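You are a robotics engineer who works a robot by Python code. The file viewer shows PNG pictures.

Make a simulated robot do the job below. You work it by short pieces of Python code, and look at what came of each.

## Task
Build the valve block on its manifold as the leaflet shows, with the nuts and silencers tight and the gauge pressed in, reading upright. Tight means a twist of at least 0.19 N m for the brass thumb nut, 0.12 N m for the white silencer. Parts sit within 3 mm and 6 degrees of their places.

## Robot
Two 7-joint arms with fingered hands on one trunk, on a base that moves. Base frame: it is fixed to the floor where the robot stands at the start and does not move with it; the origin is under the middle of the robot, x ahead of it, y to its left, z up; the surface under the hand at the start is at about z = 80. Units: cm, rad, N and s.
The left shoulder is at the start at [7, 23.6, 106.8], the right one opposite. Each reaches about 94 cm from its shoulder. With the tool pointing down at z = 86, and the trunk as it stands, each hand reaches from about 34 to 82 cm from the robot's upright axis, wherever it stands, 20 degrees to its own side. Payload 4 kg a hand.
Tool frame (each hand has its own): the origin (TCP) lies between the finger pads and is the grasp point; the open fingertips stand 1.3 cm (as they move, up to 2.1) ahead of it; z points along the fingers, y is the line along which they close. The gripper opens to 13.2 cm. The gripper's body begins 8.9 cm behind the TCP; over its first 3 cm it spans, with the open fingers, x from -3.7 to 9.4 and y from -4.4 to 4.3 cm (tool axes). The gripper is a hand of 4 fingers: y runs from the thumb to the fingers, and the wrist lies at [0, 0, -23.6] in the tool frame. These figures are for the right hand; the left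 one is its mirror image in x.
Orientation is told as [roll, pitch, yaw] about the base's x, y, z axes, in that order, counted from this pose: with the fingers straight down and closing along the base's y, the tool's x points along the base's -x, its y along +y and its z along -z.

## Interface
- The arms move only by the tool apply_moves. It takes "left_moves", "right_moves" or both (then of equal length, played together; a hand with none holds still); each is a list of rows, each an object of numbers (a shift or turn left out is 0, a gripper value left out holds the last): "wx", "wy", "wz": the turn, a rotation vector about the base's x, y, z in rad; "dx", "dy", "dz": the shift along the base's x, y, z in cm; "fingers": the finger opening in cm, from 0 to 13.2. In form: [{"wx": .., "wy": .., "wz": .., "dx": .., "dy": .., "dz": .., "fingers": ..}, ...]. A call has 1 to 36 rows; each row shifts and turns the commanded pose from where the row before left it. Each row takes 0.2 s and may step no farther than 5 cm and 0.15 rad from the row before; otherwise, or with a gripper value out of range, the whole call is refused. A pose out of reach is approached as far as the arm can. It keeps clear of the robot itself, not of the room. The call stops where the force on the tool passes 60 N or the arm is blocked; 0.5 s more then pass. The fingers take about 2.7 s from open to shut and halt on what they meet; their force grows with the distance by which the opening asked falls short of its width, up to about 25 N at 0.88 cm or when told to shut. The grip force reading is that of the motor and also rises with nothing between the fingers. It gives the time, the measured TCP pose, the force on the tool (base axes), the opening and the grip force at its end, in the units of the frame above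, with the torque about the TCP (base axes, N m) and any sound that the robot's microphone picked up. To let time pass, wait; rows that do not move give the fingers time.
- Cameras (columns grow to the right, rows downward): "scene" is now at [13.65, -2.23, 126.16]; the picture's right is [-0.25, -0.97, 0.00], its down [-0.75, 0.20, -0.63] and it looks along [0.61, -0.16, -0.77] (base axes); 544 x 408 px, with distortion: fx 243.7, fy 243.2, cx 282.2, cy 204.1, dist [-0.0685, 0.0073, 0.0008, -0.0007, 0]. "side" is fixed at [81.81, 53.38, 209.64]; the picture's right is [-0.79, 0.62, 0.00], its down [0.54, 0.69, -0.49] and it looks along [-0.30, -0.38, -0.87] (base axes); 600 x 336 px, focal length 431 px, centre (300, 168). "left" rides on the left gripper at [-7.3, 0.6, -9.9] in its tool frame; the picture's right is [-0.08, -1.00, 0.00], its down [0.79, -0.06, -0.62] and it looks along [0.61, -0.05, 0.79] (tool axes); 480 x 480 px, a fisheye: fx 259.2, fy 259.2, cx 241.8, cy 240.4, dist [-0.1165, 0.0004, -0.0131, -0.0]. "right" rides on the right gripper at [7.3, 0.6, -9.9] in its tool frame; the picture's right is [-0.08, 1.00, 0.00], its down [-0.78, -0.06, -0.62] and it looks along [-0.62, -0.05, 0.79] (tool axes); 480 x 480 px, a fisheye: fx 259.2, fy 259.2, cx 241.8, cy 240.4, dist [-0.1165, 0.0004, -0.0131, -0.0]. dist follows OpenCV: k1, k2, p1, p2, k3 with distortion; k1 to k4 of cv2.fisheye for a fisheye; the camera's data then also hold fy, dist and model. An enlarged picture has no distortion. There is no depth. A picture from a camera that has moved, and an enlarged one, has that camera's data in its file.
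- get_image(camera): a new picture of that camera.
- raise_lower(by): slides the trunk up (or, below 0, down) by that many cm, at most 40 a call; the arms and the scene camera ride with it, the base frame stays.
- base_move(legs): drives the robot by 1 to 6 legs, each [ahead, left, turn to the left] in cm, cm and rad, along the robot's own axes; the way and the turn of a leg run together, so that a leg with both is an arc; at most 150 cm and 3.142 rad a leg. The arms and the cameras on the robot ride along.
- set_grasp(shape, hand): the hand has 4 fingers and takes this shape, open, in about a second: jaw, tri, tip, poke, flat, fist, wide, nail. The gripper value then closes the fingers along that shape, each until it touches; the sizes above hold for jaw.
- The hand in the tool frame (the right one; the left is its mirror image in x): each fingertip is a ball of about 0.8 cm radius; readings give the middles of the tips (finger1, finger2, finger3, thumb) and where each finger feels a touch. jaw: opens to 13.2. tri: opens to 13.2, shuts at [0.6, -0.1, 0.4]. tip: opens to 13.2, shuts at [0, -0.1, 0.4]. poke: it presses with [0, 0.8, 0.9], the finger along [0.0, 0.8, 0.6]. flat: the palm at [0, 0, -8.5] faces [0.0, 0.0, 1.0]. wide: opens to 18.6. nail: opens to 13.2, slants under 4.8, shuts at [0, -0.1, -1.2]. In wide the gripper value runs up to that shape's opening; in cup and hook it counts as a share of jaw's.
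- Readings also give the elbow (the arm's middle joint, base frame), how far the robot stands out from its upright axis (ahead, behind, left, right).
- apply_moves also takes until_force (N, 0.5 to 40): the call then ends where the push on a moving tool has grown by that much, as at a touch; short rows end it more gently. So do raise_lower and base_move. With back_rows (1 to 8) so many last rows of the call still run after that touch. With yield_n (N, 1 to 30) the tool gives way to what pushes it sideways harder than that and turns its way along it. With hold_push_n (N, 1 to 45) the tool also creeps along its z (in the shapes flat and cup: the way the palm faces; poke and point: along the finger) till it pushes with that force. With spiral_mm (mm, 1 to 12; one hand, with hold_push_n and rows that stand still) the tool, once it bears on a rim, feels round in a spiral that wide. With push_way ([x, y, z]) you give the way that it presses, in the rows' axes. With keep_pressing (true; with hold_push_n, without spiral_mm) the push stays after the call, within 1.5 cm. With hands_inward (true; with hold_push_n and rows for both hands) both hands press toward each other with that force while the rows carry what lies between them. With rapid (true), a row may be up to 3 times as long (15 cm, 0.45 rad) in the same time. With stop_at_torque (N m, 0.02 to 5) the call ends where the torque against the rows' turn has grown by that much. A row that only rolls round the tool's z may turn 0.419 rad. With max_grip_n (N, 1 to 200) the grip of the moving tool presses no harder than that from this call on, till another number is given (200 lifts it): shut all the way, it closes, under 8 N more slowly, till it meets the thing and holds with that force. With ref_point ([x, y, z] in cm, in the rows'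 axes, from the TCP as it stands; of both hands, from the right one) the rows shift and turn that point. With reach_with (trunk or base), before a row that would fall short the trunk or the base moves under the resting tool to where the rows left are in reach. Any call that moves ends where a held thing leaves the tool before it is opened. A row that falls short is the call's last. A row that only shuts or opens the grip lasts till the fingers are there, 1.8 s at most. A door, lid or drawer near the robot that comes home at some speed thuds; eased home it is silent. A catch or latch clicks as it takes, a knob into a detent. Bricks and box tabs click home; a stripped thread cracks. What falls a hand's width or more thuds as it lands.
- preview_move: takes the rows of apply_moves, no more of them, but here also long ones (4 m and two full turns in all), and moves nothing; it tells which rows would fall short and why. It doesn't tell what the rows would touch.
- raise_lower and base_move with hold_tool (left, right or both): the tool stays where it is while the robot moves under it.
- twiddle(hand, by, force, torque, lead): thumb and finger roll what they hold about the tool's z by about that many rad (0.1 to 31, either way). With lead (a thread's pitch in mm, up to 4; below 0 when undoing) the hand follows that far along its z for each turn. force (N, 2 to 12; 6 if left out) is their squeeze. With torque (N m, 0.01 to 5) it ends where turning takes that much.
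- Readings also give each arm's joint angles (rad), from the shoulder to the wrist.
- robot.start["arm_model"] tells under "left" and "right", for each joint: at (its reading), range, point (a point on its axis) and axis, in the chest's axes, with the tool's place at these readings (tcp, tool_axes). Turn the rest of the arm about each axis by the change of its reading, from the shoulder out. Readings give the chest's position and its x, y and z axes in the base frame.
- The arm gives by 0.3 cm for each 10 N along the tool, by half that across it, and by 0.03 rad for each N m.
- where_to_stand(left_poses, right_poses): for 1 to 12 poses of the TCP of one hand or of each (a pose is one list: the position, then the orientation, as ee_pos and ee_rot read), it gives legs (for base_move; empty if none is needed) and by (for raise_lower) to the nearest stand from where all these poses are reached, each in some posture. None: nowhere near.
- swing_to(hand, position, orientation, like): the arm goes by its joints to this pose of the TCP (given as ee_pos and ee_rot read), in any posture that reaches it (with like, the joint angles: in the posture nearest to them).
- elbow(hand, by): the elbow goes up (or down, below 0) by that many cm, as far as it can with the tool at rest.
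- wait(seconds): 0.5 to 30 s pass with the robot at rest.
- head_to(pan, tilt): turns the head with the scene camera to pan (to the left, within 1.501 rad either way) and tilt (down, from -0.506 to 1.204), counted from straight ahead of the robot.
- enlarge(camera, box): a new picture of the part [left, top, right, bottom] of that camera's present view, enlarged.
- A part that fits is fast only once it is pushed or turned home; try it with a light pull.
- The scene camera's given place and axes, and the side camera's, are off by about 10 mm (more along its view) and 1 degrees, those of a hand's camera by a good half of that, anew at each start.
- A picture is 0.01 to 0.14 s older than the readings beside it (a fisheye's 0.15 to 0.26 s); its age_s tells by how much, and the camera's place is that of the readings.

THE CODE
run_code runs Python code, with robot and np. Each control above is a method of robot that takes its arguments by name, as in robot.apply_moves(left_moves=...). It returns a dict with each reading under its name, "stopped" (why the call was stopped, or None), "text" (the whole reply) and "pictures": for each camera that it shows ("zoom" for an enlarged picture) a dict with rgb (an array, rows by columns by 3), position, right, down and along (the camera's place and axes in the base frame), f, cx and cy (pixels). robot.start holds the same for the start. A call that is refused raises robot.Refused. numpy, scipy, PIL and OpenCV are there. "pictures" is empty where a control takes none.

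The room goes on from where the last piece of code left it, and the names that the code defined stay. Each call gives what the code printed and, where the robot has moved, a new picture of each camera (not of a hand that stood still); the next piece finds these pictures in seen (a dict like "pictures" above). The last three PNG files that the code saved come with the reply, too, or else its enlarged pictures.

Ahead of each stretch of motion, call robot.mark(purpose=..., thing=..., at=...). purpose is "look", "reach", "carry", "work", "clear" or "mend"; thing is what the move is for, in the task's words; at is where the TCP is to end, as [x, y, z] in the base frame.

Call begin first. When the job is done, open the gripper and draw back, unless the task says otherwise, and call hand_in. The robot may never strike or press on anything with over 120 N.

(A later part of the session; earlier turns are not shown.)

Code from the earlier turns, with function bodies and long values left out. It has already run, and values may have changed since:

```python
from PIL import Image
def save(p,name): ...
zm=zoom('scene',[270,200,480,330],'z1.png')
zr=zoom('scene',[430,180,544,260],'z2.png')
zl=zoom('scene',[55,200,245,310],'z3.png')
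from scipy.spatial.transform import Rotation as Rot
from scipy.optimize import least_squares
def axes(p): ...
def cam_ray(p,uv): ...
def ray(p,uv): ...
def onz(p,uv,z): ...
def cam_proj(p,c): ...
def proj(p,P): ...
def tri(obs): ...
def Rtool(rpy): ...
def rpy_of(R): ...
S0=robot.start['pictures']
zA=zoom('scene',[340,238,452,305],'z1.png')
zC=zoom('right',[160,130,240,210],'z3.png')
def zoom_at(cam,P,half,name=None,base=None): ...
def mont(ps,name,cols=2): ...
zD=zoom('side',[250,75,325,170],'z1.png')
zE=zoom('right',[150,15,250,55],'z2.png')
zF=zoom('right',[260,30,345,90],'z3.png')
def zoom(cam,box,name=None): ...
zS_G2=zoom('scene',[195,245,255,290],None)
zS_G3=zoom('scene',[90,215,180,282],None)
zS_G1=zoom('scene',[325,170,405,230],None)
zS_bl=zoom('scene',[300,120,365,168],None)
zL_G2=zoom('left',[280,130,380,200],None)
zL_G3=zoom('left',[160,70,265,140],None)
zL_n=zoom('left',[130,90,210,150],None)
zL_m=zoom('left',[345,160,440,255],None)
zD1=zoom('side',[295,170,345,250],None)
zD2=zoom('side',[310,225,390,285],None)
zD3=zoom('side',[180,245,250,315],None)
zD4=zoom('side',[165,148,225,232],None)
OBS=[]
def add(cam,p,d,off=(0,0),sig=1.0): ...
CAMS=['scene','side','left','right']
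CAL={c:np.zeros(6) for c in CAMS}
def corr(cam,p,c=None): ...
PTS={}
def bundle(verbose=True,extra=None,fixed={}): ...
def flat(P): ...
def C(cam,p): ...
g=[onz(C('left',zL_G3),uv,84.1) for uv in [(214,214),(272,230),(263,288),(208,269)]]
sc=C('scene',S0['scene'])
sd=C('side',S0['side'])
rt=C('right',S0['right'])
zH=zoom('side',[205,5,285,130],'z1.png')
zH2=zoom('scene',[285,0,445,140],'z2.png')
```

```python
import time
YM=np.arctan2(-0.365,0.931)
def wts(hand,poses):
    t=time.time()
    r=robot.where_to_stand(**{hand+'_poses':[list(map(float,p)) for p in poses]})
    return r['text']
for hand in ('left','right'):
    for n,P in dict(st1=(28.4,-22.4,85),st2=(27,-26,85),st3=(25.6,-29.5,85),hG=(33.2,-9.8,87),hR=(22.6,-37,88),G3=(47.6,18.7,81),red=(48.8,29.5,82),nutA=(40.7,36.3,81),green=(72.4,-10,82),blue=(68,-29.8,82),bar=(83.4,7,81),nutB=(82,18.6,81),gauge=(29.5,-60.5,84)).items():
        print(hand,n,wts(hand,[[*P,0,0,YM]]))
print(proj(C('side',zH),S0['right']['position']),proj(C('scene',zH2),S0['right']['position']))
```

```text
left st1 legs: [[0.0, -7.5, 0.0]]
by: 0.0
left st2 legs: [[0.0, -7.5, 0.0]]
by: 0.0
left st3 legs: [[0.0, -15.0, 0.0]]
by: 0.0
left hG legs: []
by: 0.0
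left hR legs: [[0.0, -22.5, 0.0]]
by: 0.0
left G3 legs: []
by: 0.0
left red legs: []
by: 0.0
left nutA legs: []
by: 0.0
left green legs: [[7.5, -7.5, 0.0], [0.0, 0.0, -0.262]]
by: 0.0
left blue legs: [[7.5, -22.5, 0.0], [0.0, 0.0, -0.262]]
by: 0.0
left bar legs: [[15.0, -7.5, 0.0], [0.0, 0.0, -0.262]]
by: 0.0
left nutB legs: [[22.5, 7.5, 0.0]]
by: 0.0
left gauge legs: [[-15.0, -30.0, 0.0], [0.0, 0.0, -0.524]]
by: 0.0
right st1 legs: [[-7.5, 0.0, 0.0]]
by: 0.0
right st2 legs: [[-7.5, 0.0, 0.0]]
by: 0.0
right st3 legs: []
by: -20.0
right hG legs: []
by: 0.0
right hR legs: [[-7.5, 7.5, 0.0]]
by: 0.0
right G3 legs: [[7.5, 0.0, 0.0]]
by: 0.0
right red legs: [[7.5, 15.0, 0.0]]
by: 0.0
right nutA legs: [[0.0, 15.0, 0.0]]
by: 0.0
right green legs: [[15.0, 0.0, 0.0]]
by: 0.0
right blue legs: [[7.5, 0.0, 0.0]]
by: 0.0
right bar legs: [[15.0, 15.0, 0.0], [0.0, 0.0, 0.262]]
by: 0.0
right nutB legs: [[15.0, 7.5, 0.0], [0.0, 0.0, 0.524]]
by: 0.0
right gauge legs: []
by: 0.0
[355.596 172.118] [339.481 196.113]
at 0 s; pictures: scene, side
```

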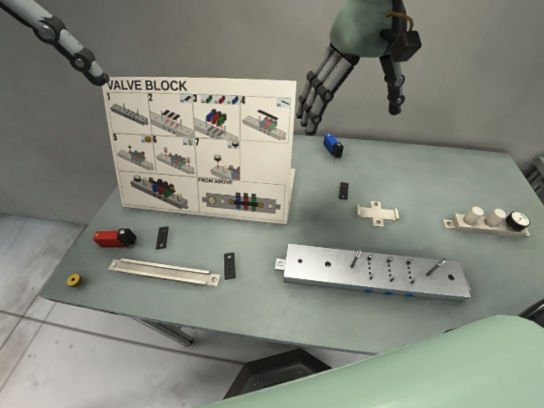

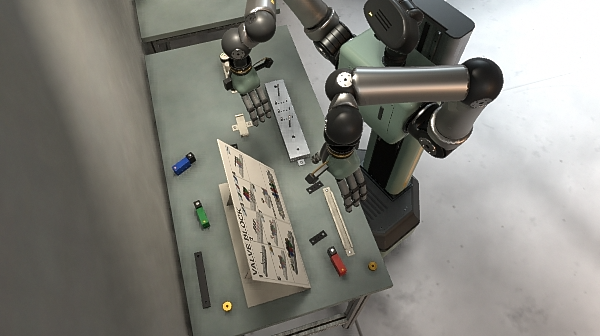

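```python
AM=robot.start['arm_model']
def rotm(a,t):
    K=np.array([[0,-a[2],a[1]],[a[2],0,-a[0]],[-a[1],a[0],0]]); return np.eye(3)+np.sin(t)*K+(1-np.cos(t))*K@K
ARM={}
for h in ('left','right'):
    m=AM[h]; ax=np.array(m['axis']); ax/=np.linalg.norm(ax,axis=1)[:,None]
    U,S_,Vt=np.linalg.svd(np.array(m['tool_axes']).T)
    ARM[h]=dict(at=np.array(m['at']),pt=np.array(m['point']),ax=ax,tcp=np.array(m['tcp']),R=U@Vt,lo=np.array(m['range'])[:,0],hi=np.array(m['range'])[:,1])
def fk(h,q):
    a=ARM[h]; R=np.eye(3); t=np.zeros(3); pts=[]; axs=[]
    for i in range(7):
        p=R@a['pt'][i]+t; w=R@a['ax'][i]; pts.append(p); axs.append(w)
        Q=rotm(w,q[i]-a['at'][i]); R=Q@R; t=Q@(t-p)+p
    return R@a['tcp']+t,R@a['R'],np.array(pts),np.array(axs)
def ik(h,P,R,q0,it=60,marg=0.0):
    a=ARM[h]; q=np.array(q0,float); lo=a['lo']+marg; hi=a['hi']-marg; q=np.clip(q,lo,hi)
    for k in range(it):
        p,Rq,pts,axs=fk(h,q)
        e=np.concatenate([P-p,30*Rot.from_matrix(R@Rq.T).as_rotvec()])
        if np.linalg.norm(e)<0.02: return q,True
        J=np.vstack([np.cross(axs,p-pts).T,30*axs.T]); free=np.ones(7,bool)
        for rep in range(3):
            Jf=J*free; dq=Jf.T@np.linalg.solve(Jf@Jf.T+1.0*np.eye(6),e)
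            hit=((q<=lo+1e-9)&(dq<0))|((q>=hi-1e-9)&(dq>0))
            if not (hit&free).any(): break
            free&=~hit
        s=np.abs(dq).max(); dq*=min(1,0.3/max(s,1e-9)); q=np.clip(q+dq,lo,hi)
    return q,False
for h in ('left','right'):
    p,R,pts,axs=fk(h,ARM[h]['at']); print(np.linalg.norm(np.diff(pts,axis=0),axis=1))
    p,R,pts,axs=fk(h,np.zeros(7)); print(p,R,pts,axs)
# workspace of the right arm, tool down, in chest axes; family of the start posture
rng=np.random.default_rng(0)
t=time.time()
for dz in (-25,-35,-45,-15):
    print('tcp z rel chest',dz)
    for x in range(70,10,-5):
        row=''
        for y in range(45,-75,-5):
            q,ok=ik('right',np.array([x,y,dz],float),Rtool([0,0,0.8]),ARM['right']['at'],it=40)
            row+='#' if ok else '.'
        print('%3d'%x,row)
    print(time.time()-t)
```

```text
[ 7.32  10.418 24.516 28.185  7.848  5.5  ]
[  6.969  23.562 -94.184] [[ 0.     1.     0.003]
 [ 1.    -0.    -0.   ]
 [-0.     0.003 -1.   ]] [[  6.72   16.26    0.04 ]
 [  6.72   23.58    0.036]
 [  6.746  23.581 -10.383]
 [  9.954  23.575 -34.688]
 [  6.889  23.566 -62.706]
 [  6.911  23.568 -70.554]
 [  6.926  23.566 -76.054]] [[ 0.    -1.     0.   ]
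 [ 1.     0.     0.003]
 [-0.003  0.     1.   ]
 [-0.    -1.     0.   ]
 [ 1.    -0.     0.003]
 [-0.    -1.     0.   ]
 [-0.003  0.     1.   ]]
[ 7.33  10.424 24.515 28.194  7.84   5.5  ]
[  6.963 -23.53  -94.182] [[-0.     1.     0.003]
 [ 1.     0.    -0.   ]
 [-0.     0.003 -1.   ]] [[  6.72  -16.19    0.05 ]
 [  6.719 -23.52    0.054]
 [  6.747 -23.521 -10.37 ]
 [  9.95  -23.533 -34.674]
 [  6.889 -23.535 -62.701]
 [  6.903 -23.536 -70.542]
 [  6.909 -23.534 -76.042]] [[ 0.    -1.     0.   ]
 [-1.     0.    -0.003]
 [ 0.003 -0.    -1.   ]
 [ 0.    -1.     0.   ]
 [-1.    -0.    -0.003]
 [ 0.    -1.     0.   ]
 [ 0.003 -0.    -1.   ]]
tcp z rel chest -25
 70 ...........######.......
 65 ........############....
 60 .......##############...
 55 ......#################.
 50 ......##################
 45 .....################.##
 40 .....#############......
 35 .....############.....##
 30 .....######.............
 25 ......####..............
 20 ......###...............
 15 .......##...............
6.585018634796143
tcp z rel chest -35
 70 ...........#######......
 65 ........############....
 60 .......###############..
 55 ......#################.
 50 ......##################
 45 .....###################
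 40 .....###################
 35 .....###################
 30 ......######....####.#..
 25 ......#####.......#.....
 20 .......###..............
 15 ........##..............
12.736412525177002
tcp z rel chest -45
 70 ............#####.......
 65 .........###########....
 60 ........##############..
 55 .......################.
 50 ......##################
 45 ......##################
 40 .....###################
 35 .....###################
 30 .....###################
 25 ......###############..#
 20 ......######....####....
 15 .......####......#.#....
17.273820638656616
tcp z rel chest -15
 70 ........................
 65 .........#########......
 60 .......#############....
 55 .......#############....
 50 ......#############.....
 45 ......############......
 40 .....############.......
 35 .....############.......
 30 .....#######............
 25 .....#####..............
 20 .....#####..............
 15 .....####...............
23.370491981506348
at 0 s; pictures: none, as the robot has not moved
```

```python
def ony(p,uv,y):
    o,d=ray(p,uv); return o+d*(y-o[1])/d[1]
def onx(p,uv,x):
    o,d=ray(p,uv); return o+d*(x-o[0])/d[0]
print('box2',ony(C('side',zH),(255,212),-20.2),'cam box',ony(C('side',zH),(365,155),-19.6))
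zb=zoom('left',[200,160,360,400],'z1.png')
zc=zoom('side',[300,0,520,260],'z2.png')
zd=zoom('side',[215,35,280,100],'z3.png')
```

```text
box2 [ 48.964 -20.2   118.857] cam box [ 35.58  -19.6   118.661]
at 0 s; pictures: z1.png, z2.png, z3.png
```

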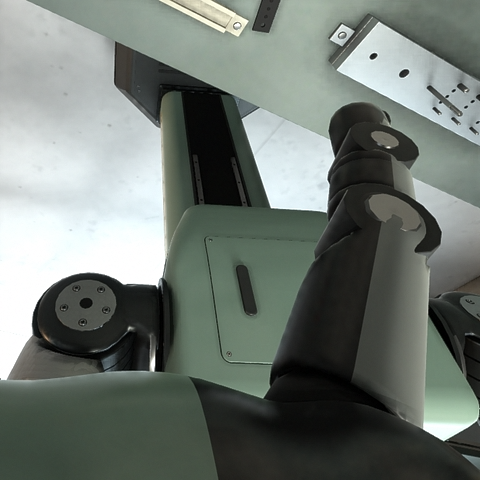

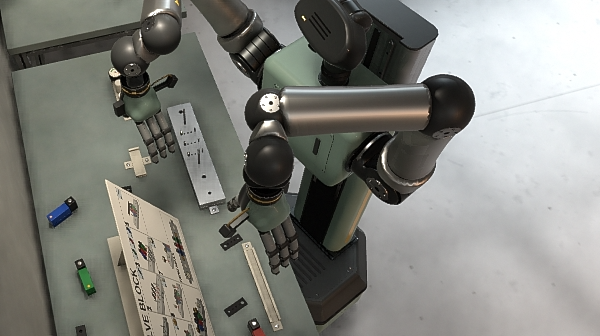

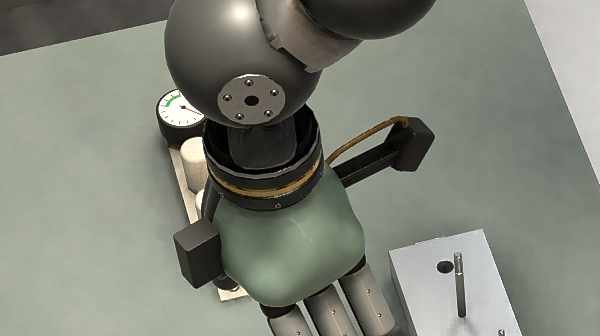

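```python
L=C('left',zb); Sd=C('side',zc)
print('slot',tri([(L,(247,289)),(Sd,(316,147))]))
X=tri([(L,(247,289)),(Sd,(316,147))])[0][0]
for uv in [(185,207),(210,237),(228,354),(165,365),(326,212)]: print(uv,onx(L,uv,X))
print('col',tri([(L,(165,92)),(Sd,(328,250))]))
print('base',tri([(L,(115,84)),(Sd,(366,280))]))
for uv in [(366,280),(320,326),(362,233)]: print(onz(Sd,uv,22))
# wall: where the side camera sees the wall/table gap
uT=np.array([0.365,0.931,0]); vT=np.array([0.931,-0.365,0]); uT/=np.linalg.norm(uT); vT/=np.linalg.norm(vT)
def T(v,w,z=0): return vT*v+uT*w+np.array([0,0,z])
def VW(P): return np.array([P@vT,P@uT,P[2]])
for n in ['G1b','G2b','G3b','p2m','hG','hL','hR','sL','sR']: print(n,VW(PTS[n]))
zw=zoom('side',[120,150,220,330],'z1.png')
```

```text
slot (array([ 14.12 ,   6.28 , 104.079]), [np.float64(0.07742725498711421), np.float64(0.07742725498710208)])
(185, 207) [14.12  12.323 92.537]
(210, 237) [14.12   9.515 97.267]
(228, 354) [ 14.12    9.44  111.007]
(165, 365) [ 14.12   15.549 112.188]
(326, 212) [14.12  -7.293 91.942]
col (array([-0.908, 11.779, 38.164]), [np.float64(0.3313926617243903), np.float64(0.3313926617243967)])
base (array([-8.661, 25.915, 24.48 ]), [np.float64(1.3723188187874202), np.float64(1.3723188187874116)])
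[-11.35   25.026  22.   ]
[13.812 27.109 22.   ]
[-24.263  10.593  22.   ]
G1b [55.119 -6.284 79.912]
G2b [34.911 18.08  79.907]
G3b [35.61  34.149 79.911]
p2m [ 34.621 -14.308  82.63 ]
hG [34.515  3.024 82.63 ]
hL [34.498 -2.426 82.628]
hR [ 34.517 -26.216  82.631]
sL [34.507 -7.041 89.197]
sR [ 34.492 -21.519  89.248]
at 0 s; pictures: z1.png
```

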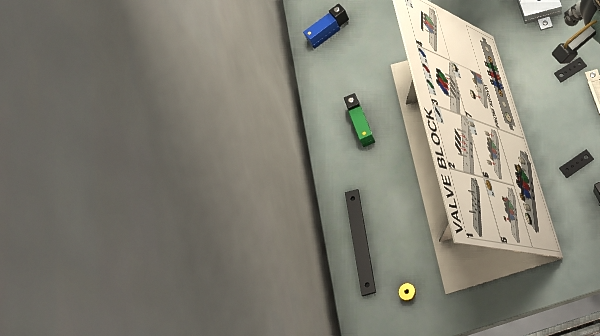

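```python
ST={k:v for k,v in robot.start.items()}
def upd(r):
    for k,v in r.items():
        if k not in('pictures',): ST[k]=v
    return r
def pose(h): return np.array(ST[h+'_ee_pos'],float),Rtool(ST[h+'_ee_rot'])
def Ry(yaw): return Rtool([0,0,yaw])
def brief(h):
    print(h,'pos',ST[h+'_ee_pos'],'rot',ST[h+'_ee_rot'],'F',ST[h+'_wrist_force'],'T',ST[h+'_ft_torque'],'open',ST[h+'_opening'],'grip',ST[h+'_gripper_force'],'| stopped:',ST.get('stopped'))
def path(h,wps,step=4.0,rstep=0.14,ease=True,n=None,start=None):
    """wps: list of (P, yaw-turn or R or None, fingers or None). Smooth rows through them. turn given as a rotation vector from the previous waypoint or as a matrix."""
    p,R=pose(h) if start is None else start
    f=ST[h+'_opening']; Ps=[p]; rv=[]; fs=[f]; anyf=False
    for P,Rn,fn in wps:
        Ps.append(np.array(P,float))
        if Rn is None: w=np.zeros(3)
        elif np.shape(Rn)==(3,): w=np.array(Rn,float)
        else: w=Rot.from_matrix(Rn@R.T).as_rotvec()
        R=Rot.from_rotvec(w).as_matrix()@R; rv.append(w)
        if fn is not None: f=fn; anyf=True
        fs.append(f)
    L=np.array([max(np.linalg.norm(Ps[i+1]-Ps[i])/step,np.linalg.norm(rv[i])/rstep,1e-6) for i in range(len(rv))])
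    cum=np.concatenate([[0],np.cumsum(L)]); tot=cum[-1]
    N=n or int(np.ceil(tot+(2 if ease and tot>2 else 0)))
    wt=np.ones(N)
    if ease and N>=4 and N-2>=tot-1e-6: wt[0]=wt[-1]=0.35; wt[1]=wt[-2]=0.7
    s=np.concatenate([[0],np.cumsum(wt)]); s*=tot/s[-1]
    def at(x):
        i=min(np.searchsorted(cum,x,side='right')-1,len(L)-1); a=(x-cum[i])/L[i]
        Q=np.eye(3)
        for k in range(i): Q=Rot.from_rotvec(rv[k]).as_matrix()@Q
        return Ps[i]+a*(Ps[i+1]-Ps[i]),Rot.from_rotvec(a*rv[i]).as_matrix()@Q,fs[i]+a*(fs[i+1]-fs[i])
    rows=[]; prev=at(0)
    for x in s[1:]:
        cur=at(x); d=cur[0]-prev[0]; w=Rot.from_matrix(cur[1]@prev[1].T).as_rotvec()
        row=dict(dx=d[0],dy=d[1],dz=d[2],wx=w[0],wy=w[1],wz=w[2])
        if anyf: row['fingers']=min(13.2,max(0,cur[2]))
        rows.append({k:float(v) for k,v in row.items()}); prev=cur
    return rows
def go(h,wps,step=4.0,rstep=0.14,ease=True,n=None,**kw):
    r=upd(robot.apply_moves(**{h+'_moves':path(h,wps,step,rstep,ease,n)},**kw)); brief(h); return r
def go2(lw,rw,step=4.0,rstep=0.14,**kw):
    n=max(len(path('left',lw,step,rstep)),len(path('right',rw,step,rstep)))
    r=upd(robot.apply_moves(left_moves=path('left',lw,step,rstep,n=n),right_moves=path('right',rw,step,rstep,n=n),**kw)); brief('left'); brief('right'); return r
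def prev(h,wps,**k):
    print(robot.preview_move(**{h+'_moves':path(h,wps,**k)})['text'])
G3=(PTS['G3b']+PTS['G3s'])/2; d=PTS['G3s']-PTS['G3b']; yG3=np.arctan2(d[1],d[0])
print(G3,yG3)
prev('left',[([G3[0]-1.5,G3[1],82],Ry(yG3),3.4)])
robot.mark(purpose='reach',thing='gasket',at=[46.1,18.8,82])
r=upd(robot.set_grasp(shape='nail',hand='left'))
r=go('left',[([G3[0]-1.5,G3[1]+0.1,92],Ry(yG3),3.4)])
print(r['text'])
```

```text
[47.633 18.68  79.91 ] -0.05708136837037409
every row is in reach
left fingertips at the last pose, as now bent (base frame): [[48.6, 26.0, 81.5], [46.3, 26.1, 81.5], [44.0, 26.2, 81.5], [45.5, 11.1, 81.6]]
left pos [45.9, 18.73, 92.01] rot [0.001, -0.004, -0.056] F [0.3, -0.4, 0.4] T [0.04, -0.01, 0.0] open 3.46 grip 0.2 | stopped: None
t: 4.0
left_ee_pos: [45.9, 18.73, 92.01]
left_ee_rot: [0.001, -0.004, -0.056]
left_wrist_force: [0.3, -0.4, 0.4]
left_ft_torque: [0.04, -0.01, 0.0]
left_opening: 3.46
left_gripper_force: 0.2
left_shape: nail
left_fingertips: [[-2.28, 9.96, -0.94], [-0.06, 2.57, -1.1], [2.24, 9.97, -0.98], [0.01, -2.7, -1.16]]
left_joint angles: [2.494, 0.593, -2.225, 2.072, -1.155, 0.604, -1.841]
left_elbow: [26.92, 40.79, 129.62]
right_ee_pos: [44.01, -20.14, 107.08]
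right_ee_rot: [0.0, 0.002, -0.001]
right_wrist_force: [0.4, 0.2, 0.0]
right_ft_torque: [0.03, -0.04, 0.02]
right_opening: 13.17
right_gripper_force: 0.0
right_shape: jaw
right_fingertips: [[2.4, 7.39, 0.5], [0.1, 7.38, 0.51], [-2.3, 7.34, 0.47], [-0.04, -7.52, 0.42]]
right_joint angles: [2.744, 0.538, -2.178, 1.855, -1.463, 0.937, 1.052]
right_elbow: [20.48, -39.23, 134.64]
left joints allow a turn about the tool's z of: [1.222, -4.887]
trunk travel left (down, up): [-54.7, 39.3]
robot x, y, heading: [-0.29, -0.32, 0.005]
stands out: [55.9, 28.8, 48.9, 47.0]
chest position: [0.36, -0.03, 106.57]
chest axes: [[1.0, 0.0, -0.0028], [0.0, 1.0, -0.0001], [0.0028, 0.0001, 1.0]]
head pan, tilt: [-0.258, 0.881]
at 4 s; pictures: scene, left, side
```

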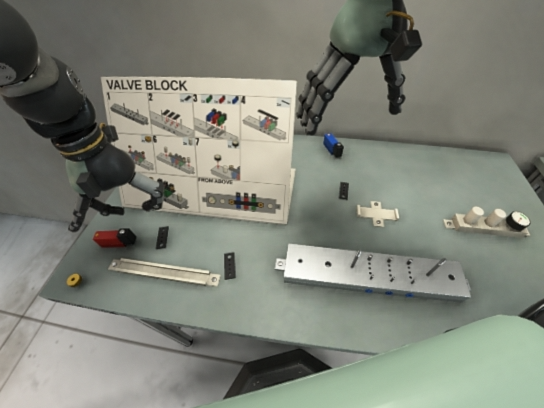

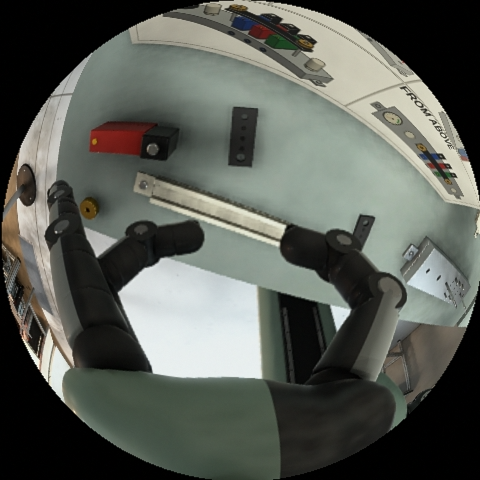

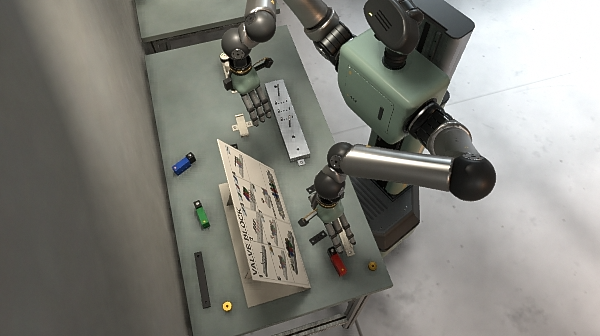

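```python
L1=seen['left']; Sc1=seen['scene']
a1=zoom('left',[120,180,370,330],'z1.png')
a2=zoom('scene',[55,135,185,240],'z2.png')
a3=zoom('left',[205,95,285,175],'z3.png')
print({k:v for k,v in a1.items() if k!='rgb'})
```

```text
{'position': array([ 53.14,  18.91, 101.89]), 'right': array([ 0.022, -1.   , -0.   ]), 'down': array([-0.789, -0.018,  0.614]), 'along': array([-0.614, -0.014, -0.789]), 'f': 412.0, 'cx': 231.9, 'cy': 209.2, 'age_s': 0.243}
at 4 s; pictures: z1.png, z2.png, z3.png
```

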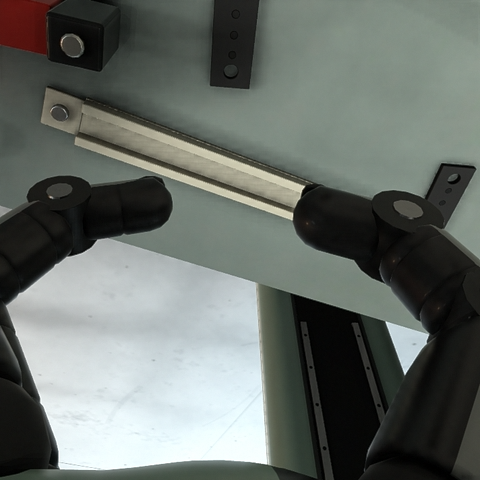

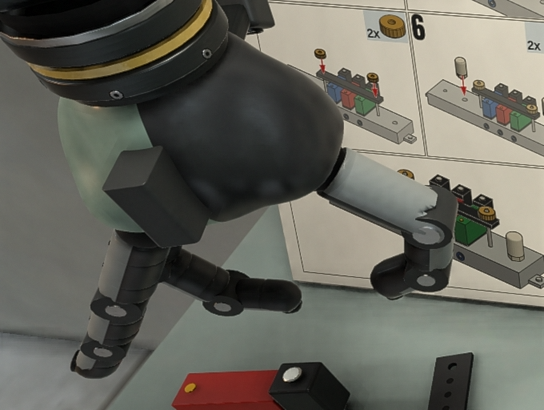

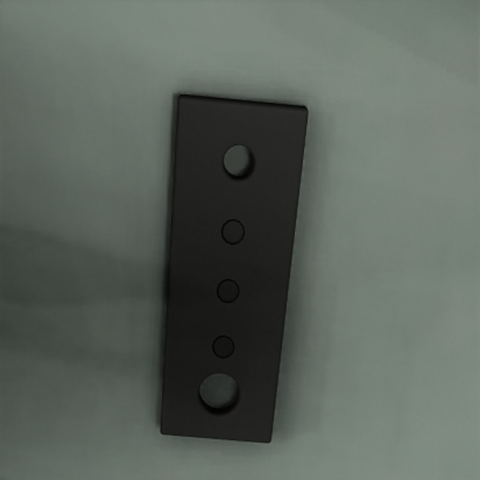

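```python
add('left',a3,dict(G3s=(238.5,161.5),G3b=(219,393)))
add('left',a1,dict(rcap=(71,45),trL=(59,112),G2b=(452,178)))
s=bundle(extra=flat)
for n in ['G3b','G3s','p2m']: print(n,PTS[n])
pL,RL=pose('left')
def tool_plane(cam,p,uv,x,pR):
    o,d=ray(C(cam,p),uv); o=(o-pR[0])@pR[1]; d=d@pR[1]; return o+d*(x-o[0])/d[0]
for n,uv,x in [('f tip c',(147,202),0),('f tip in',(173,203),0),('f nail',(158,178),0),('f dip',(58,190),-1.0),('t tip c',(325,217),0),('t in',(293,217),0),('t nail',(305,186),0),('t dip',(408,209),-1.1)]:
    print(n,tool_plane('left',a1,uv,x,(pL,RL)))
for n,uv,x in [('f tip c',(284,295),0),('f dip',(224,305),1.0),('f pip',(172,258),0),('t tip c',(388,280),0),('t dip',(424,281),1.1),('t pip',(428,234),1.2),('t base',(335,172),0),('sp tip',(92,360),2.3),('sp dip',(100,352),3.3),('sp pip',(117,311),3.3)]:
    print('S',n,tool_plane('scene',a2,uv,x,(pL,RL)))
for t in ST['left_fingertips']: print(proj(C('left',a1),pL+RL@t),proj(C('scene',a2),pL+RL@t))
```

```text
rms 0.48662116918463905
scene [-0.212 -0.174 -0.788 -0.005 -0.022 -0.006]
side [-0.333 -0.469  1.107  0.007  0.002  0.011]
left [ 0.17   0.374 -0.621  0.009  0.006 -0.004]
right [ 0.221 -0.59   0.458  0.005 -0.008  0.   ]
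G3b [45.582 18.549 80.257]
G3s [49.586 18.319 80.255]
p2m [ 27.07  -25.876  82.951]
f tip c [ 0.     2.266 -0.906]
f tip in [ 0.     1.514 -0.872]
f nail [0.    2.126 0.384]
f dip [-1.     4.304 -1.963]
t tip c [ 0.    -2.986 -1.066]
t in [ 0.    -2.016 -1.166]
t nail [ 0.    -2.615  0.51 ]
t dip [-1.1   -4.825 -1.904]
S f tip c [ 0.     2.378 -0.922]
S f dip [ 1.     4.293 -1.919]
S f pip [ 0.     5.358 -4.426]
S t tip c [ 0.    -2.467 -0.927]
S t dip [ 1.1   -4.637 -1.696]
S t pip [ 1.2   -6.13  -4.903]
S t base [ 0.    -3.447 -8.181]
S sp tip [ 2.3   10.234 -0.912]
S sp dip [ 3.3    8.473 -2.552]
S sp pip [ 3.3    6.188 -5.019]
[-169.993  108.52 ] [132.486 281.904]
[135.172 203.65 ] [278.105 292.401]
[-98.031 244.235] [ 97.601 357.199]
[315.94  218.647] [390.757 276.503]
at 4 s; pictures: none, as the robot has not moved
```

```python
def gasket(n):
    c=(PTS[n+'b']+PTS[n+'s'])/2; d=PTS[n+'b']-PTS[n+'s']; d[2]=0; d/=np.linalg.norm(d); return c,d,np.arctan2(d[1],d[0])
c3,d3,y3=gasket('G3'); print(c3,d3,y3)
tgt=c3+2.3*d3
wps=[([tgt[0],tgt[1],86.5],np.array([0,0,y3-ST['left_ee_rot'][2]]),None)]
prev('left',wps)
robot.mark(purpose='reach',thing='gasket',at=[tgt[0],tgt[1],80.2])
r=go('left',wps)
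print(ST['left_joint angles'],ST['left_elbow'])
b1=zoom('left',[190,110,290,210],'z1.png')
b2=zoom('left',[270,100,420,250],'z2.png')
b3=zoom('left',[20,60,200,260],'z3.png')
```

```text
[47.584 18.434 80.256] [-0.998  0.057  0.   ] 3.084144410771695
every row is in reach
left fingertips at the last pose, as now bent (base frame): [[42.4, 8.7, 87.5], [45.1, 16.1, 87.6], [47.0, 8.5, 87.5], [45.4, 21.3, 87.7]]
left pos [45.36, 18.62, 86.43] rot [-0.003, -0.008, 3.085] F [-0.2, -0.4, 0.0] T [0.01, 0.01, 0.03] open 3.5 grip 0.0 | stopped: None
[2.274, 0.656, -2.089, 2.107, -1.248, 0.438, 1.318] [30.32, 42.49, 124.3]
at 10 s; pictures: scene, left, side, z1.png, z2.png, z3.png
```

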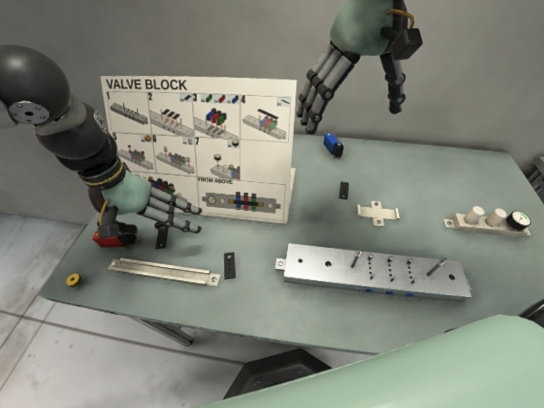

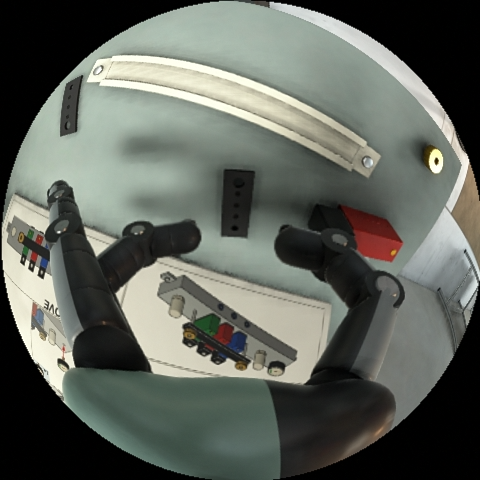

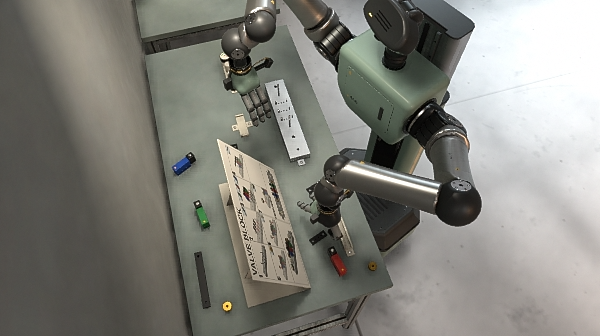

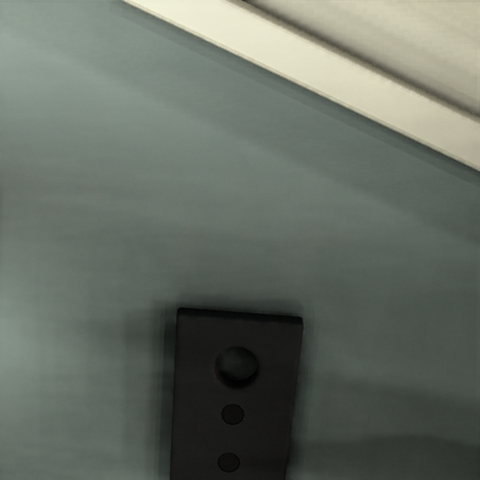

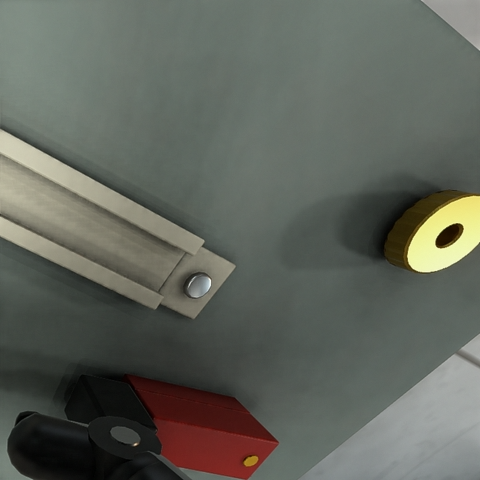

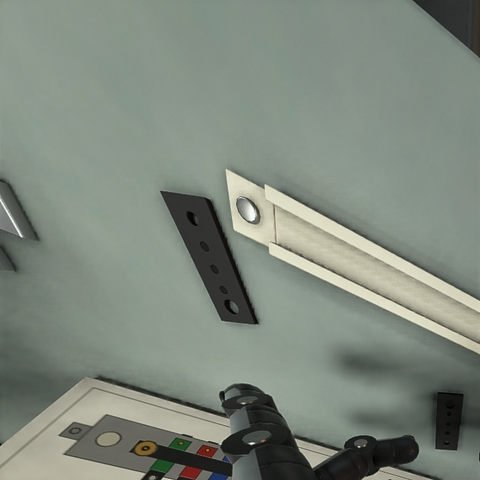

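```python
def bright(p,g=0.5):
    a=np.asarray(p['rgb'] if isinstance(p,dict) else p).astype(float)/255; return (255*a**g).astype(np.uint8)
b4=zoom('left',[197,160,279,242])
Image.fromarray(bright(b4)).resize((960,960),Image.BICUBIC).save('z1.png')
add('left',b2,dict(trL=(199,285),nutA=(449,236),rdot=(251,461)),sig=1.5)
add('left',b3,dict(trR=(247,210),G2s=(193,218),G2b=(231,307)))
add('left',b1,dict(G3b=(237,367)))
from scipy.sparse import lil_matrix
VIEW={}
def vkey(cam,p): return (cam,)+tuple(np.round(p['position'],2))+tuple(np.round(p['right'],3))
def corr(cam,p,c=None):
    c=CAL[cam] if c is None else c
    c=c+VIEW.get(vkey(cam,p),0)
    A=axes(p); q=dict(p); q['position']=np.array(p['position'])+A@c[:3]
    B=A@Rot.from_rotvec(c[3:]).as_matrix(); q['right'],q['down'],q['along']=B.T
    return q
def bundle(verbose=True,extra=None,fixed={}):
    names=sorted({o[2] for o in OBS if o[2] not in fixed})
    names=[n for n in names if sum(o[2]==n for o in OBS)>=2]
    for n in names:
        if n not in PTS: PTS[n]=tri([(corr(o[0],o[1]),o[3]) for o in OBS if o[2]==n])[0]
    obs=[o for o in OBS if o[2] in names or o[2] in fixed]
    Ax=np.array([axes(o[1]) for o in obs]); pos=np.array([o[1]['position'] for o in obs],float)
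    keys=sorted({vkey(o[0],o[1]) for o in obs}); vi=np.array([keys.index(vkey(o[0],o[1])) for o in obs]); ci=np.array([CAMS.index(o[0]) for o in obs])
    alln=names+list(fixed); pi_=np.array([alln.index(o[2]) for o in obs]); FX=np.array([fixed[n] for n in fixed]).reshape(-1,3)
    assert all('model' not in o[1] for o in obs)
    f=np.array([o[1]['f'] for o in obs]); cc=np.array([[o[1]['cx'],o[1]['cy']] for o in obs]); uv=np.array([o[3] for o in obs]); sg=np.array([o[4] for o in obs])
    nv=len(keys); o1=24+6*nv
    x0=np.concatenate([CAL[c] for c in CAMS]+[VIEW.get(k,np.zeros(6)) for k in keys]+[PTS[n] for n in names])
    cs=np.array([[1,1,1,.012,.012,.012]]*2+[[.4,.4,.4,.007,.007,.007]]*2)
    vs=np.array([[.05,.05,.05,.002,.002,.002] if k[0]!='side' else [1e-3]*3+[1e-5]*3 for k in keys])
    def res(x):
        Cc=x[:24].reshape(4,6); V=x[24:o1].reshape(-1,6); P=np.vstack([x[o1:].reshape(-1,3),FX])
        c6=Cc[ci]+V[vi]; c=np.einsum('ni,nij->nj',P[pi_]-pos,Ax)-c6[:,:3]
        c=Rot.from_rotvec(c6[:,3:]).inv().apply(c)
        e=(c[:,:2]/c[:,2:]*f[:,None]+cc-uv)/sg[:,None]
        r=[e.ravel(),(Cc/cs).ravel(),(V/vs).ravel()]
        if extra: r.append(np.array(extra(dict(zip(alln,P))),float))
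        return np.concatenate(r)
    s=least_squares(res,x0,loss='soft_l1',f_scale=2.5,x_scale='jac')
    for i,c in enumerate(CAMS): CAL[c]=s.x[6*i:6*i+6]
    for i,k in enumerate(keys): VIEW[k]=s.x[24+6*i:30+6*i]
    for i,n in enumerate(names): PTS[n]=s.x[o1+3*i:o1+3+3*i]
    r=res(s.x)[:2*len(obs)].reshape(-1,2)
    if verbose:
        print('rms',np.sqrt((r**2).mean()))
        for o,e in zip(obs,r):
            if np.hypot(*e)>2.5: print('  big',o[0],o[2],e)
        for c in CAMS: print(c,CAL[c])
    return s
s=bundle(extra=flat)
for k in VIEW: print(k[:4],VIEW[k])
for n in ['G3b','G3s','G2b','G2s','p2m','rcap','rdot']: print(n,PTS[n])
print(proj(C('left',b4),PTS['G3b'])*2,proj(C('left',b4),PTS['G3s'])*2)
```

```text
rms 0.4648079061346761
scene [-0.312 -0.151 -0.806 -0.005 -0.023 -0.005]
side [-0.379 -0.434  1.     0.006  0.003  0.01 ]
left [ 0.061  0.355 -0.658  0.008  0.004 -0.006]
right [ 0.348 -0.597  0.475  0.006 -0.007  0.001]
('left', np.float64(38.01), np.float64(18.6), np.float64(96.44)) [-0.002  0.     0.     0.     0.    -0.001]
('left', np.float64(51.87), np.float64(20.11), np.float64(126.5)) [ 0.019  0.012 -0.019  0.    -0.     0.001]
('left', np.float64(53.14), np.float64(18.91), np.float64(101.89)) [-0.016 -0.006  0.01  -0.     0.    -0.001]
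('right', np.float64(36.87), np.float64(-19.72), np.float64(116.85)) [ 0.005 -0.008  0.007  0.    -0.001  0.   ]
('scene', np.float64(13.65), np.float64(-2.23), np.float64(126.16)) [-0.001 -0.    -0.002 -0.    -0.001 -0.   ]
('side', np.float64(81.81), np.float64(53.38), np.float64(209.64)) [-0. -0.  0.  0.  0.  0.]
G3b [45.587 18.716 80.253]
G3s [49.593 18.492 80.248]
G2b [39.106  4.145 80.241]
G2s [35.112  4.441 80.239]
p2m [ 27.063 -25.717  82.931]
rcap [47.98  25.489 84.538]
rdot [49.207 31.652 83.54 ]
[493.794 289.781] [450.756 809.133]
at 10 s; pictures: z1.png
```

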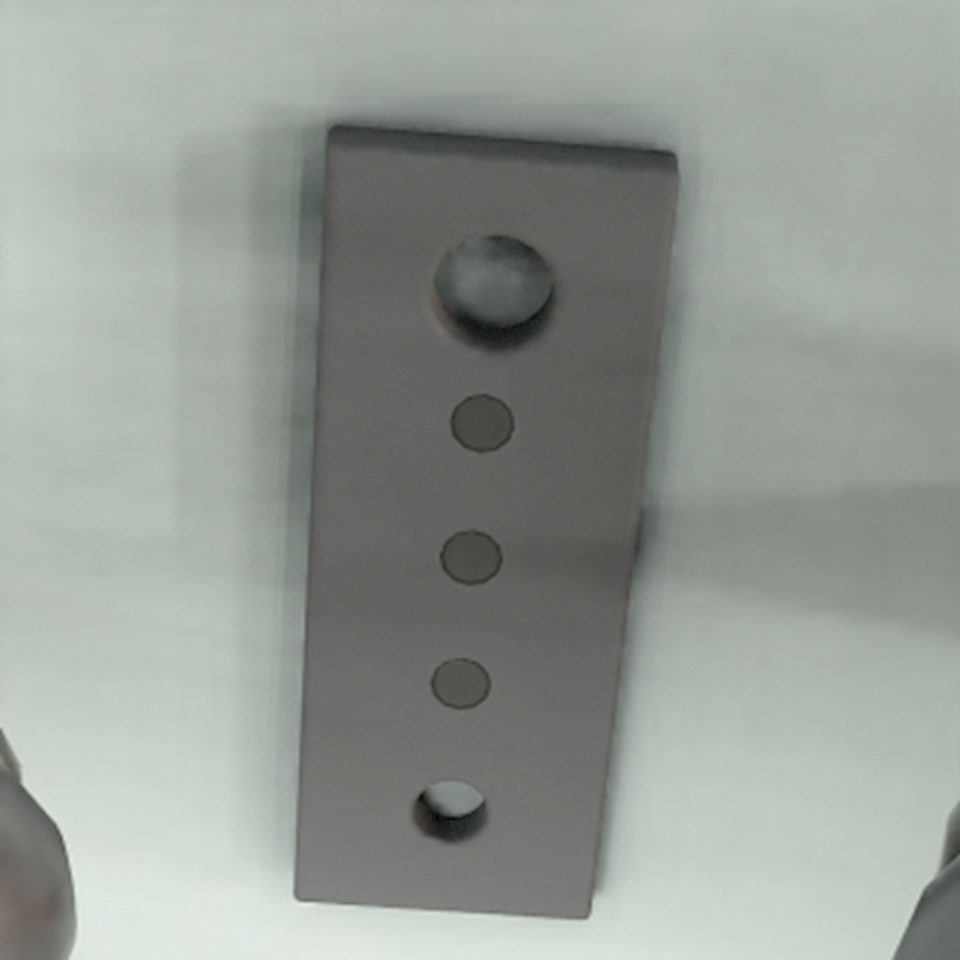

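```python
add('left',b4,dict(G3b=(247,146),G3s=(225.2,405.5)))
c3,d3,y3=gasket('G3')
tgt=c3+2.25*d3
robot.mark(purpose='reach',thing='gasket',at=[tgt[0],tgt[1],80.2])
r=go('left',[([tgt[0],tgt[1]-0.05,80.7],Ry(3.135),3.15)],step=2.0,until_force=4)
print(r['text'][:700])
b1=zoom('left',[160,160,340,300])
Image.fromarray(bright(b1,0.6)).resize((800,800),Image.BICUBIC).save('z1.png')
b2=zoom('scene',[105,195,215,275],'z2.png')
b3=zoom('side',[305,220,365,275],'z3.png')
```

```text
left pos [45.17, 18.63, 80.77] rot [0.0, 0.002, 3.133] F [-0.3, 0.0, 0.3] T [0.0, 0.04, -0.01] open 3.16 grip 0.0 | stopped: None
t: 12.5
left_ee_pos: [45.17, 18.63, 80.77]
left_ee_rot: [0.0, 0.002, 3.133]
left_wrist_force: [-0.3, 0.0, 0.3]
left_ft_torque: [0.0, 0.04, -0.01]
left_opening: 3.16
left_gripper_force: 0.0
left_shape: nail
left_fingertips: [[-2.27, 10.29, -1.25], [0.03, 2.4, -1.1], [2.38, 10.13, -1.24], [-0.01, -2.69, -1.19]]
left_joint angles: [2.159, 0.661, -2.135, 2.135, -1.176, 0.283, 1.393]
left_elbow: [32.12, 42.78, 121.25]
right_ee_pos: [44.01, -20.14, 107.08]
right_ee_rot: [0.0, 0.002, -0.001]
right_wrist_force: [0.1, 0.3, 0.3]
right_ft_torque: [0.05, -0.03, 0.0]
right_opening: 13.17
right_gripper_force: 0.0
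right_shape: jaw
right_fingertips: [[2.4, 7.39, 0.5], [0.1, 7.38, 0.51], [-2.3, 7.34, 0.47],
at 12 s; pictures: scene, left, side, z1.png, z2.png, z3.png
```

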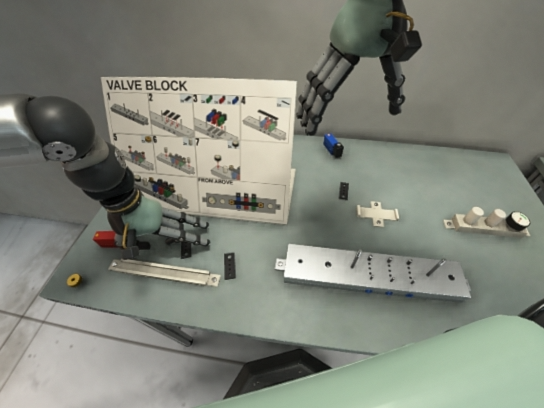

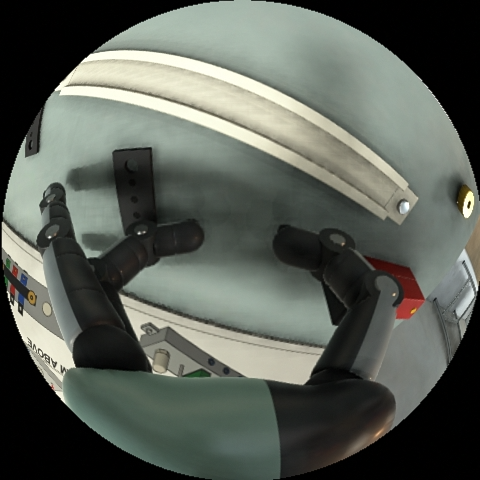

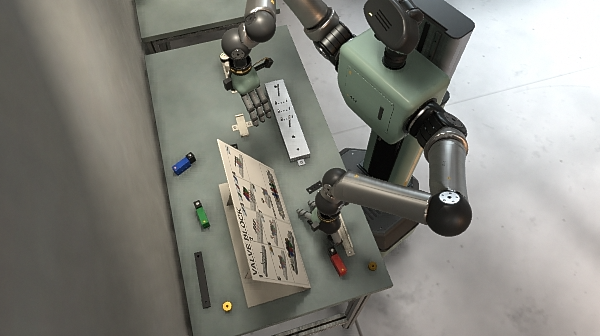

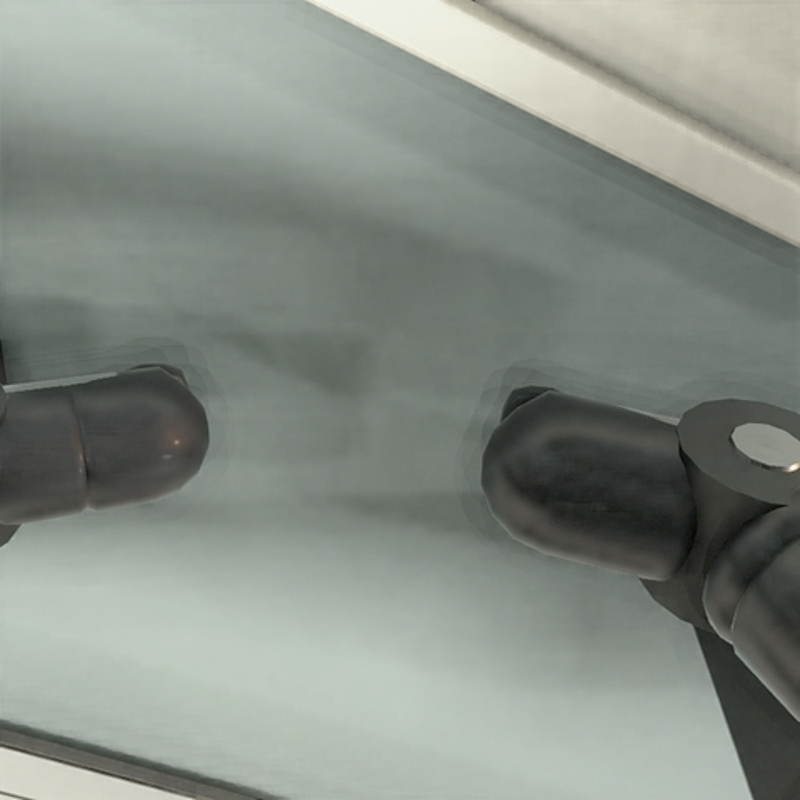

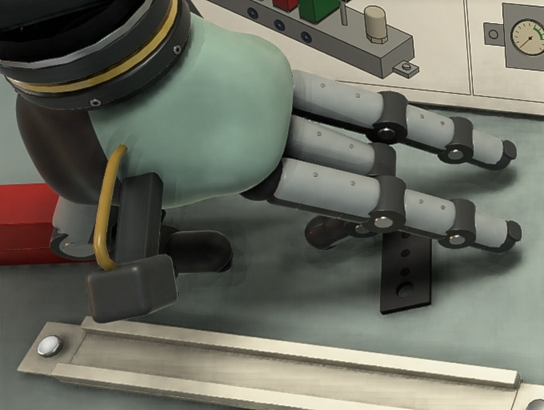

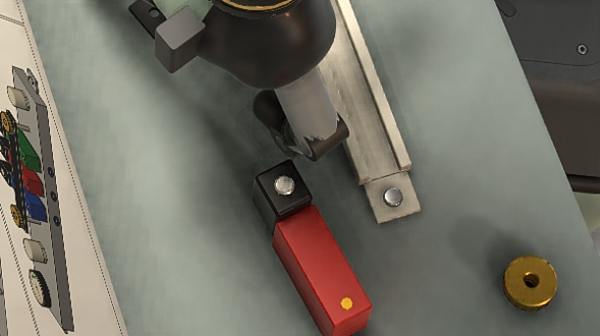

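```python
c1=zoom('left',[90,135,190,235])
Image.fromarray(bright(c1,0.5)).resize((960,960),Image.BICUBIC).save('z1.png')
c2=zoom('scene',[160,225,245,289])
Image.fromarray(bright(c2,0.6)).save('z2.png')
print(ST['chest position'],ST['robot x, y, heading'])
print(r['text'][700:])
```

```text
[0.34, -0.08, 106.68] [-0.29, -0.32, 0.005]
[-0.04, -7.52, 0.42]]
right_joint angles: [2.742, 0.539, -2.178, 1.859, -1.463, 0.935, 1.054]
right_elbow: [20.69, -39.14, 134.81]
left joints allow a turn about the tool's z of: [4.363, -1.571]
trunk travel left (down, up): [-54.7, 39.3]
robot x, y, heading: [-0.29, -0.32, 0.005]
stands out: [49.5, 28.8, 50.7, 47.1]
chest position: [0.34, -0.08, 106.68]
chest axes: [[1.0, 0.0, -0.003], [0.0, 1.0, 0.0], [0.003, 0.0, 1.0]]
head pan, tilt: [-0.258, 0.881]
at 12 s; pictures: z1.png, z2.png
```

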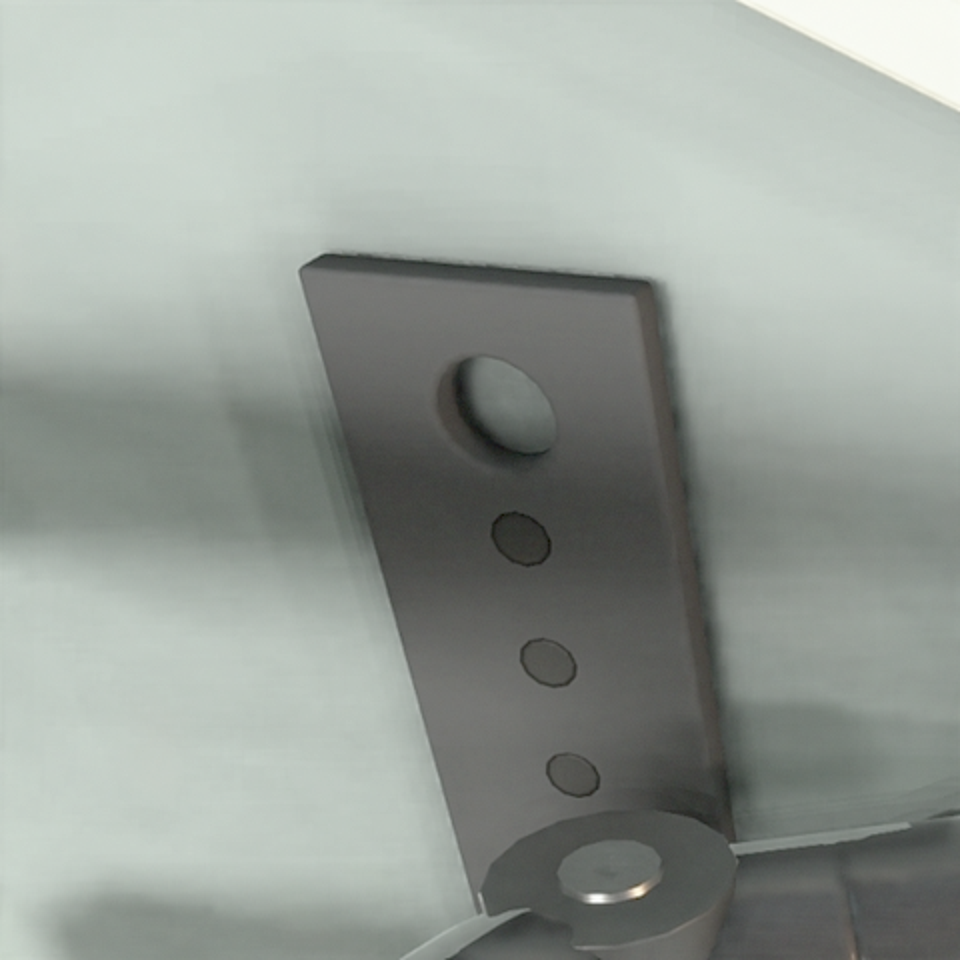

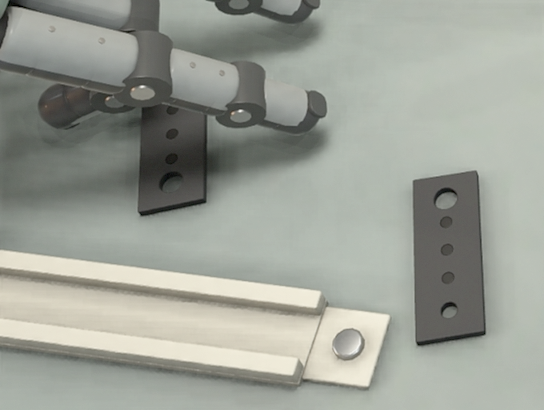

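```python
Lc=C('left',c1)
pb=onz(Lc,(247,205),80.25); pts_=[onz(Lc,np.array(uv)/2,80.25) for uv in [(521,539),(548,662),(573,774)]]
print(pb,pts_,onz(C('scene',c2),(171,183),80.25),onz(C('scene',c2),(445.5,198),80.25),onz(C('scene',c2),(449,310),80.25))
d3=pb-pts_[2]; d3/=np.linalg.norm(d3); c3=pb-2.0*d3; y3=np.arctan2(d3[1],d3[0]); print(c3,y3)
for off in (0,1.8,2.1):
    t=c3+off*d3
    for sx in (-2.3,2.3): print(off,t+Ry(y3)@np.array([sx,10.2,0]),VW(t+Ry(y3)@np.array([sx,10.2,0])))
print(VW(PTS['G2b']),VW(PTS['G2s']),VW(PTS['trR']))
```

```text
[42.055 13.074 80.25 ] [array([43.009, 13.058, 80.25 ]), array([44.015, 13.052, 80.25 ]), array([45.025, 13.048, 80.25 ])] [41.975 13.205 80.25 ] [39.11   4.108 80.25 ] [35.106  4.407 80.25 ]
[44.055 13.056 80.25 ] 3.1328784150732867
0 [41.666  2.877 80.25 ] [37.741 17.887 80.25 ]
0 [46.266  2.837 80.25 ] [42.038 19.528 80.25 ]
1.8 [39.866  2.893 80.25 ] [36.06  17.244 80.25 ]
1.8 [44.466  2.853 80.25 ] [40.357 18.886 80.25 ]
2.1 [39.566  2.895 80.25 ] [35.78  17.137 80.25 ]
2.1 [44.166  2.855 80.25 ] [40.077 18.779 80.25 ]
[34.895 18.133 80.241] [31.069 16.951 80.239] [29.554 19.791 80.349]
at 12 s; pictures: none, as the robot has not moved
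```

```python
tgt=c3+2.0*d3
p,R=pose('left')
robot.mark(purpose='mend',thing='gasket',at=[tgt[0],tgt[1],80.3])
r=go('left',[(p+[-0.5,-0.8,1.0],None,None),([tgt[0]+0.4,tgt[1]+0.6,81.8],Ry(y3),None),([tgt[0],tgt[1]-0.05,80.7],None,None)],step=2.0)
print(ST['left_fingertips'])
b1=zoom('left',[180,170,310,300])
Image.fromarray(bright(b1,0.6)).resize((800,800),Image.BICUBIC).save('z1.png')
```

```text
left pos [42.25, 13.11, 80.73] rot [0.0, 0.003, 3.136] F [-0.1, -0.8, -1.0] T [0.0, -0.01, 0.0] open 3.16 grip 0.1 | stopped: None
[[-2.27, 10.29, -1.25], [0.03, 2.4, -1.1], [2.38, 10.13, -1.24], [-0.01, -2.69, -1.19]]
at 14 s; pictures: scene, left, side, z1.png
```

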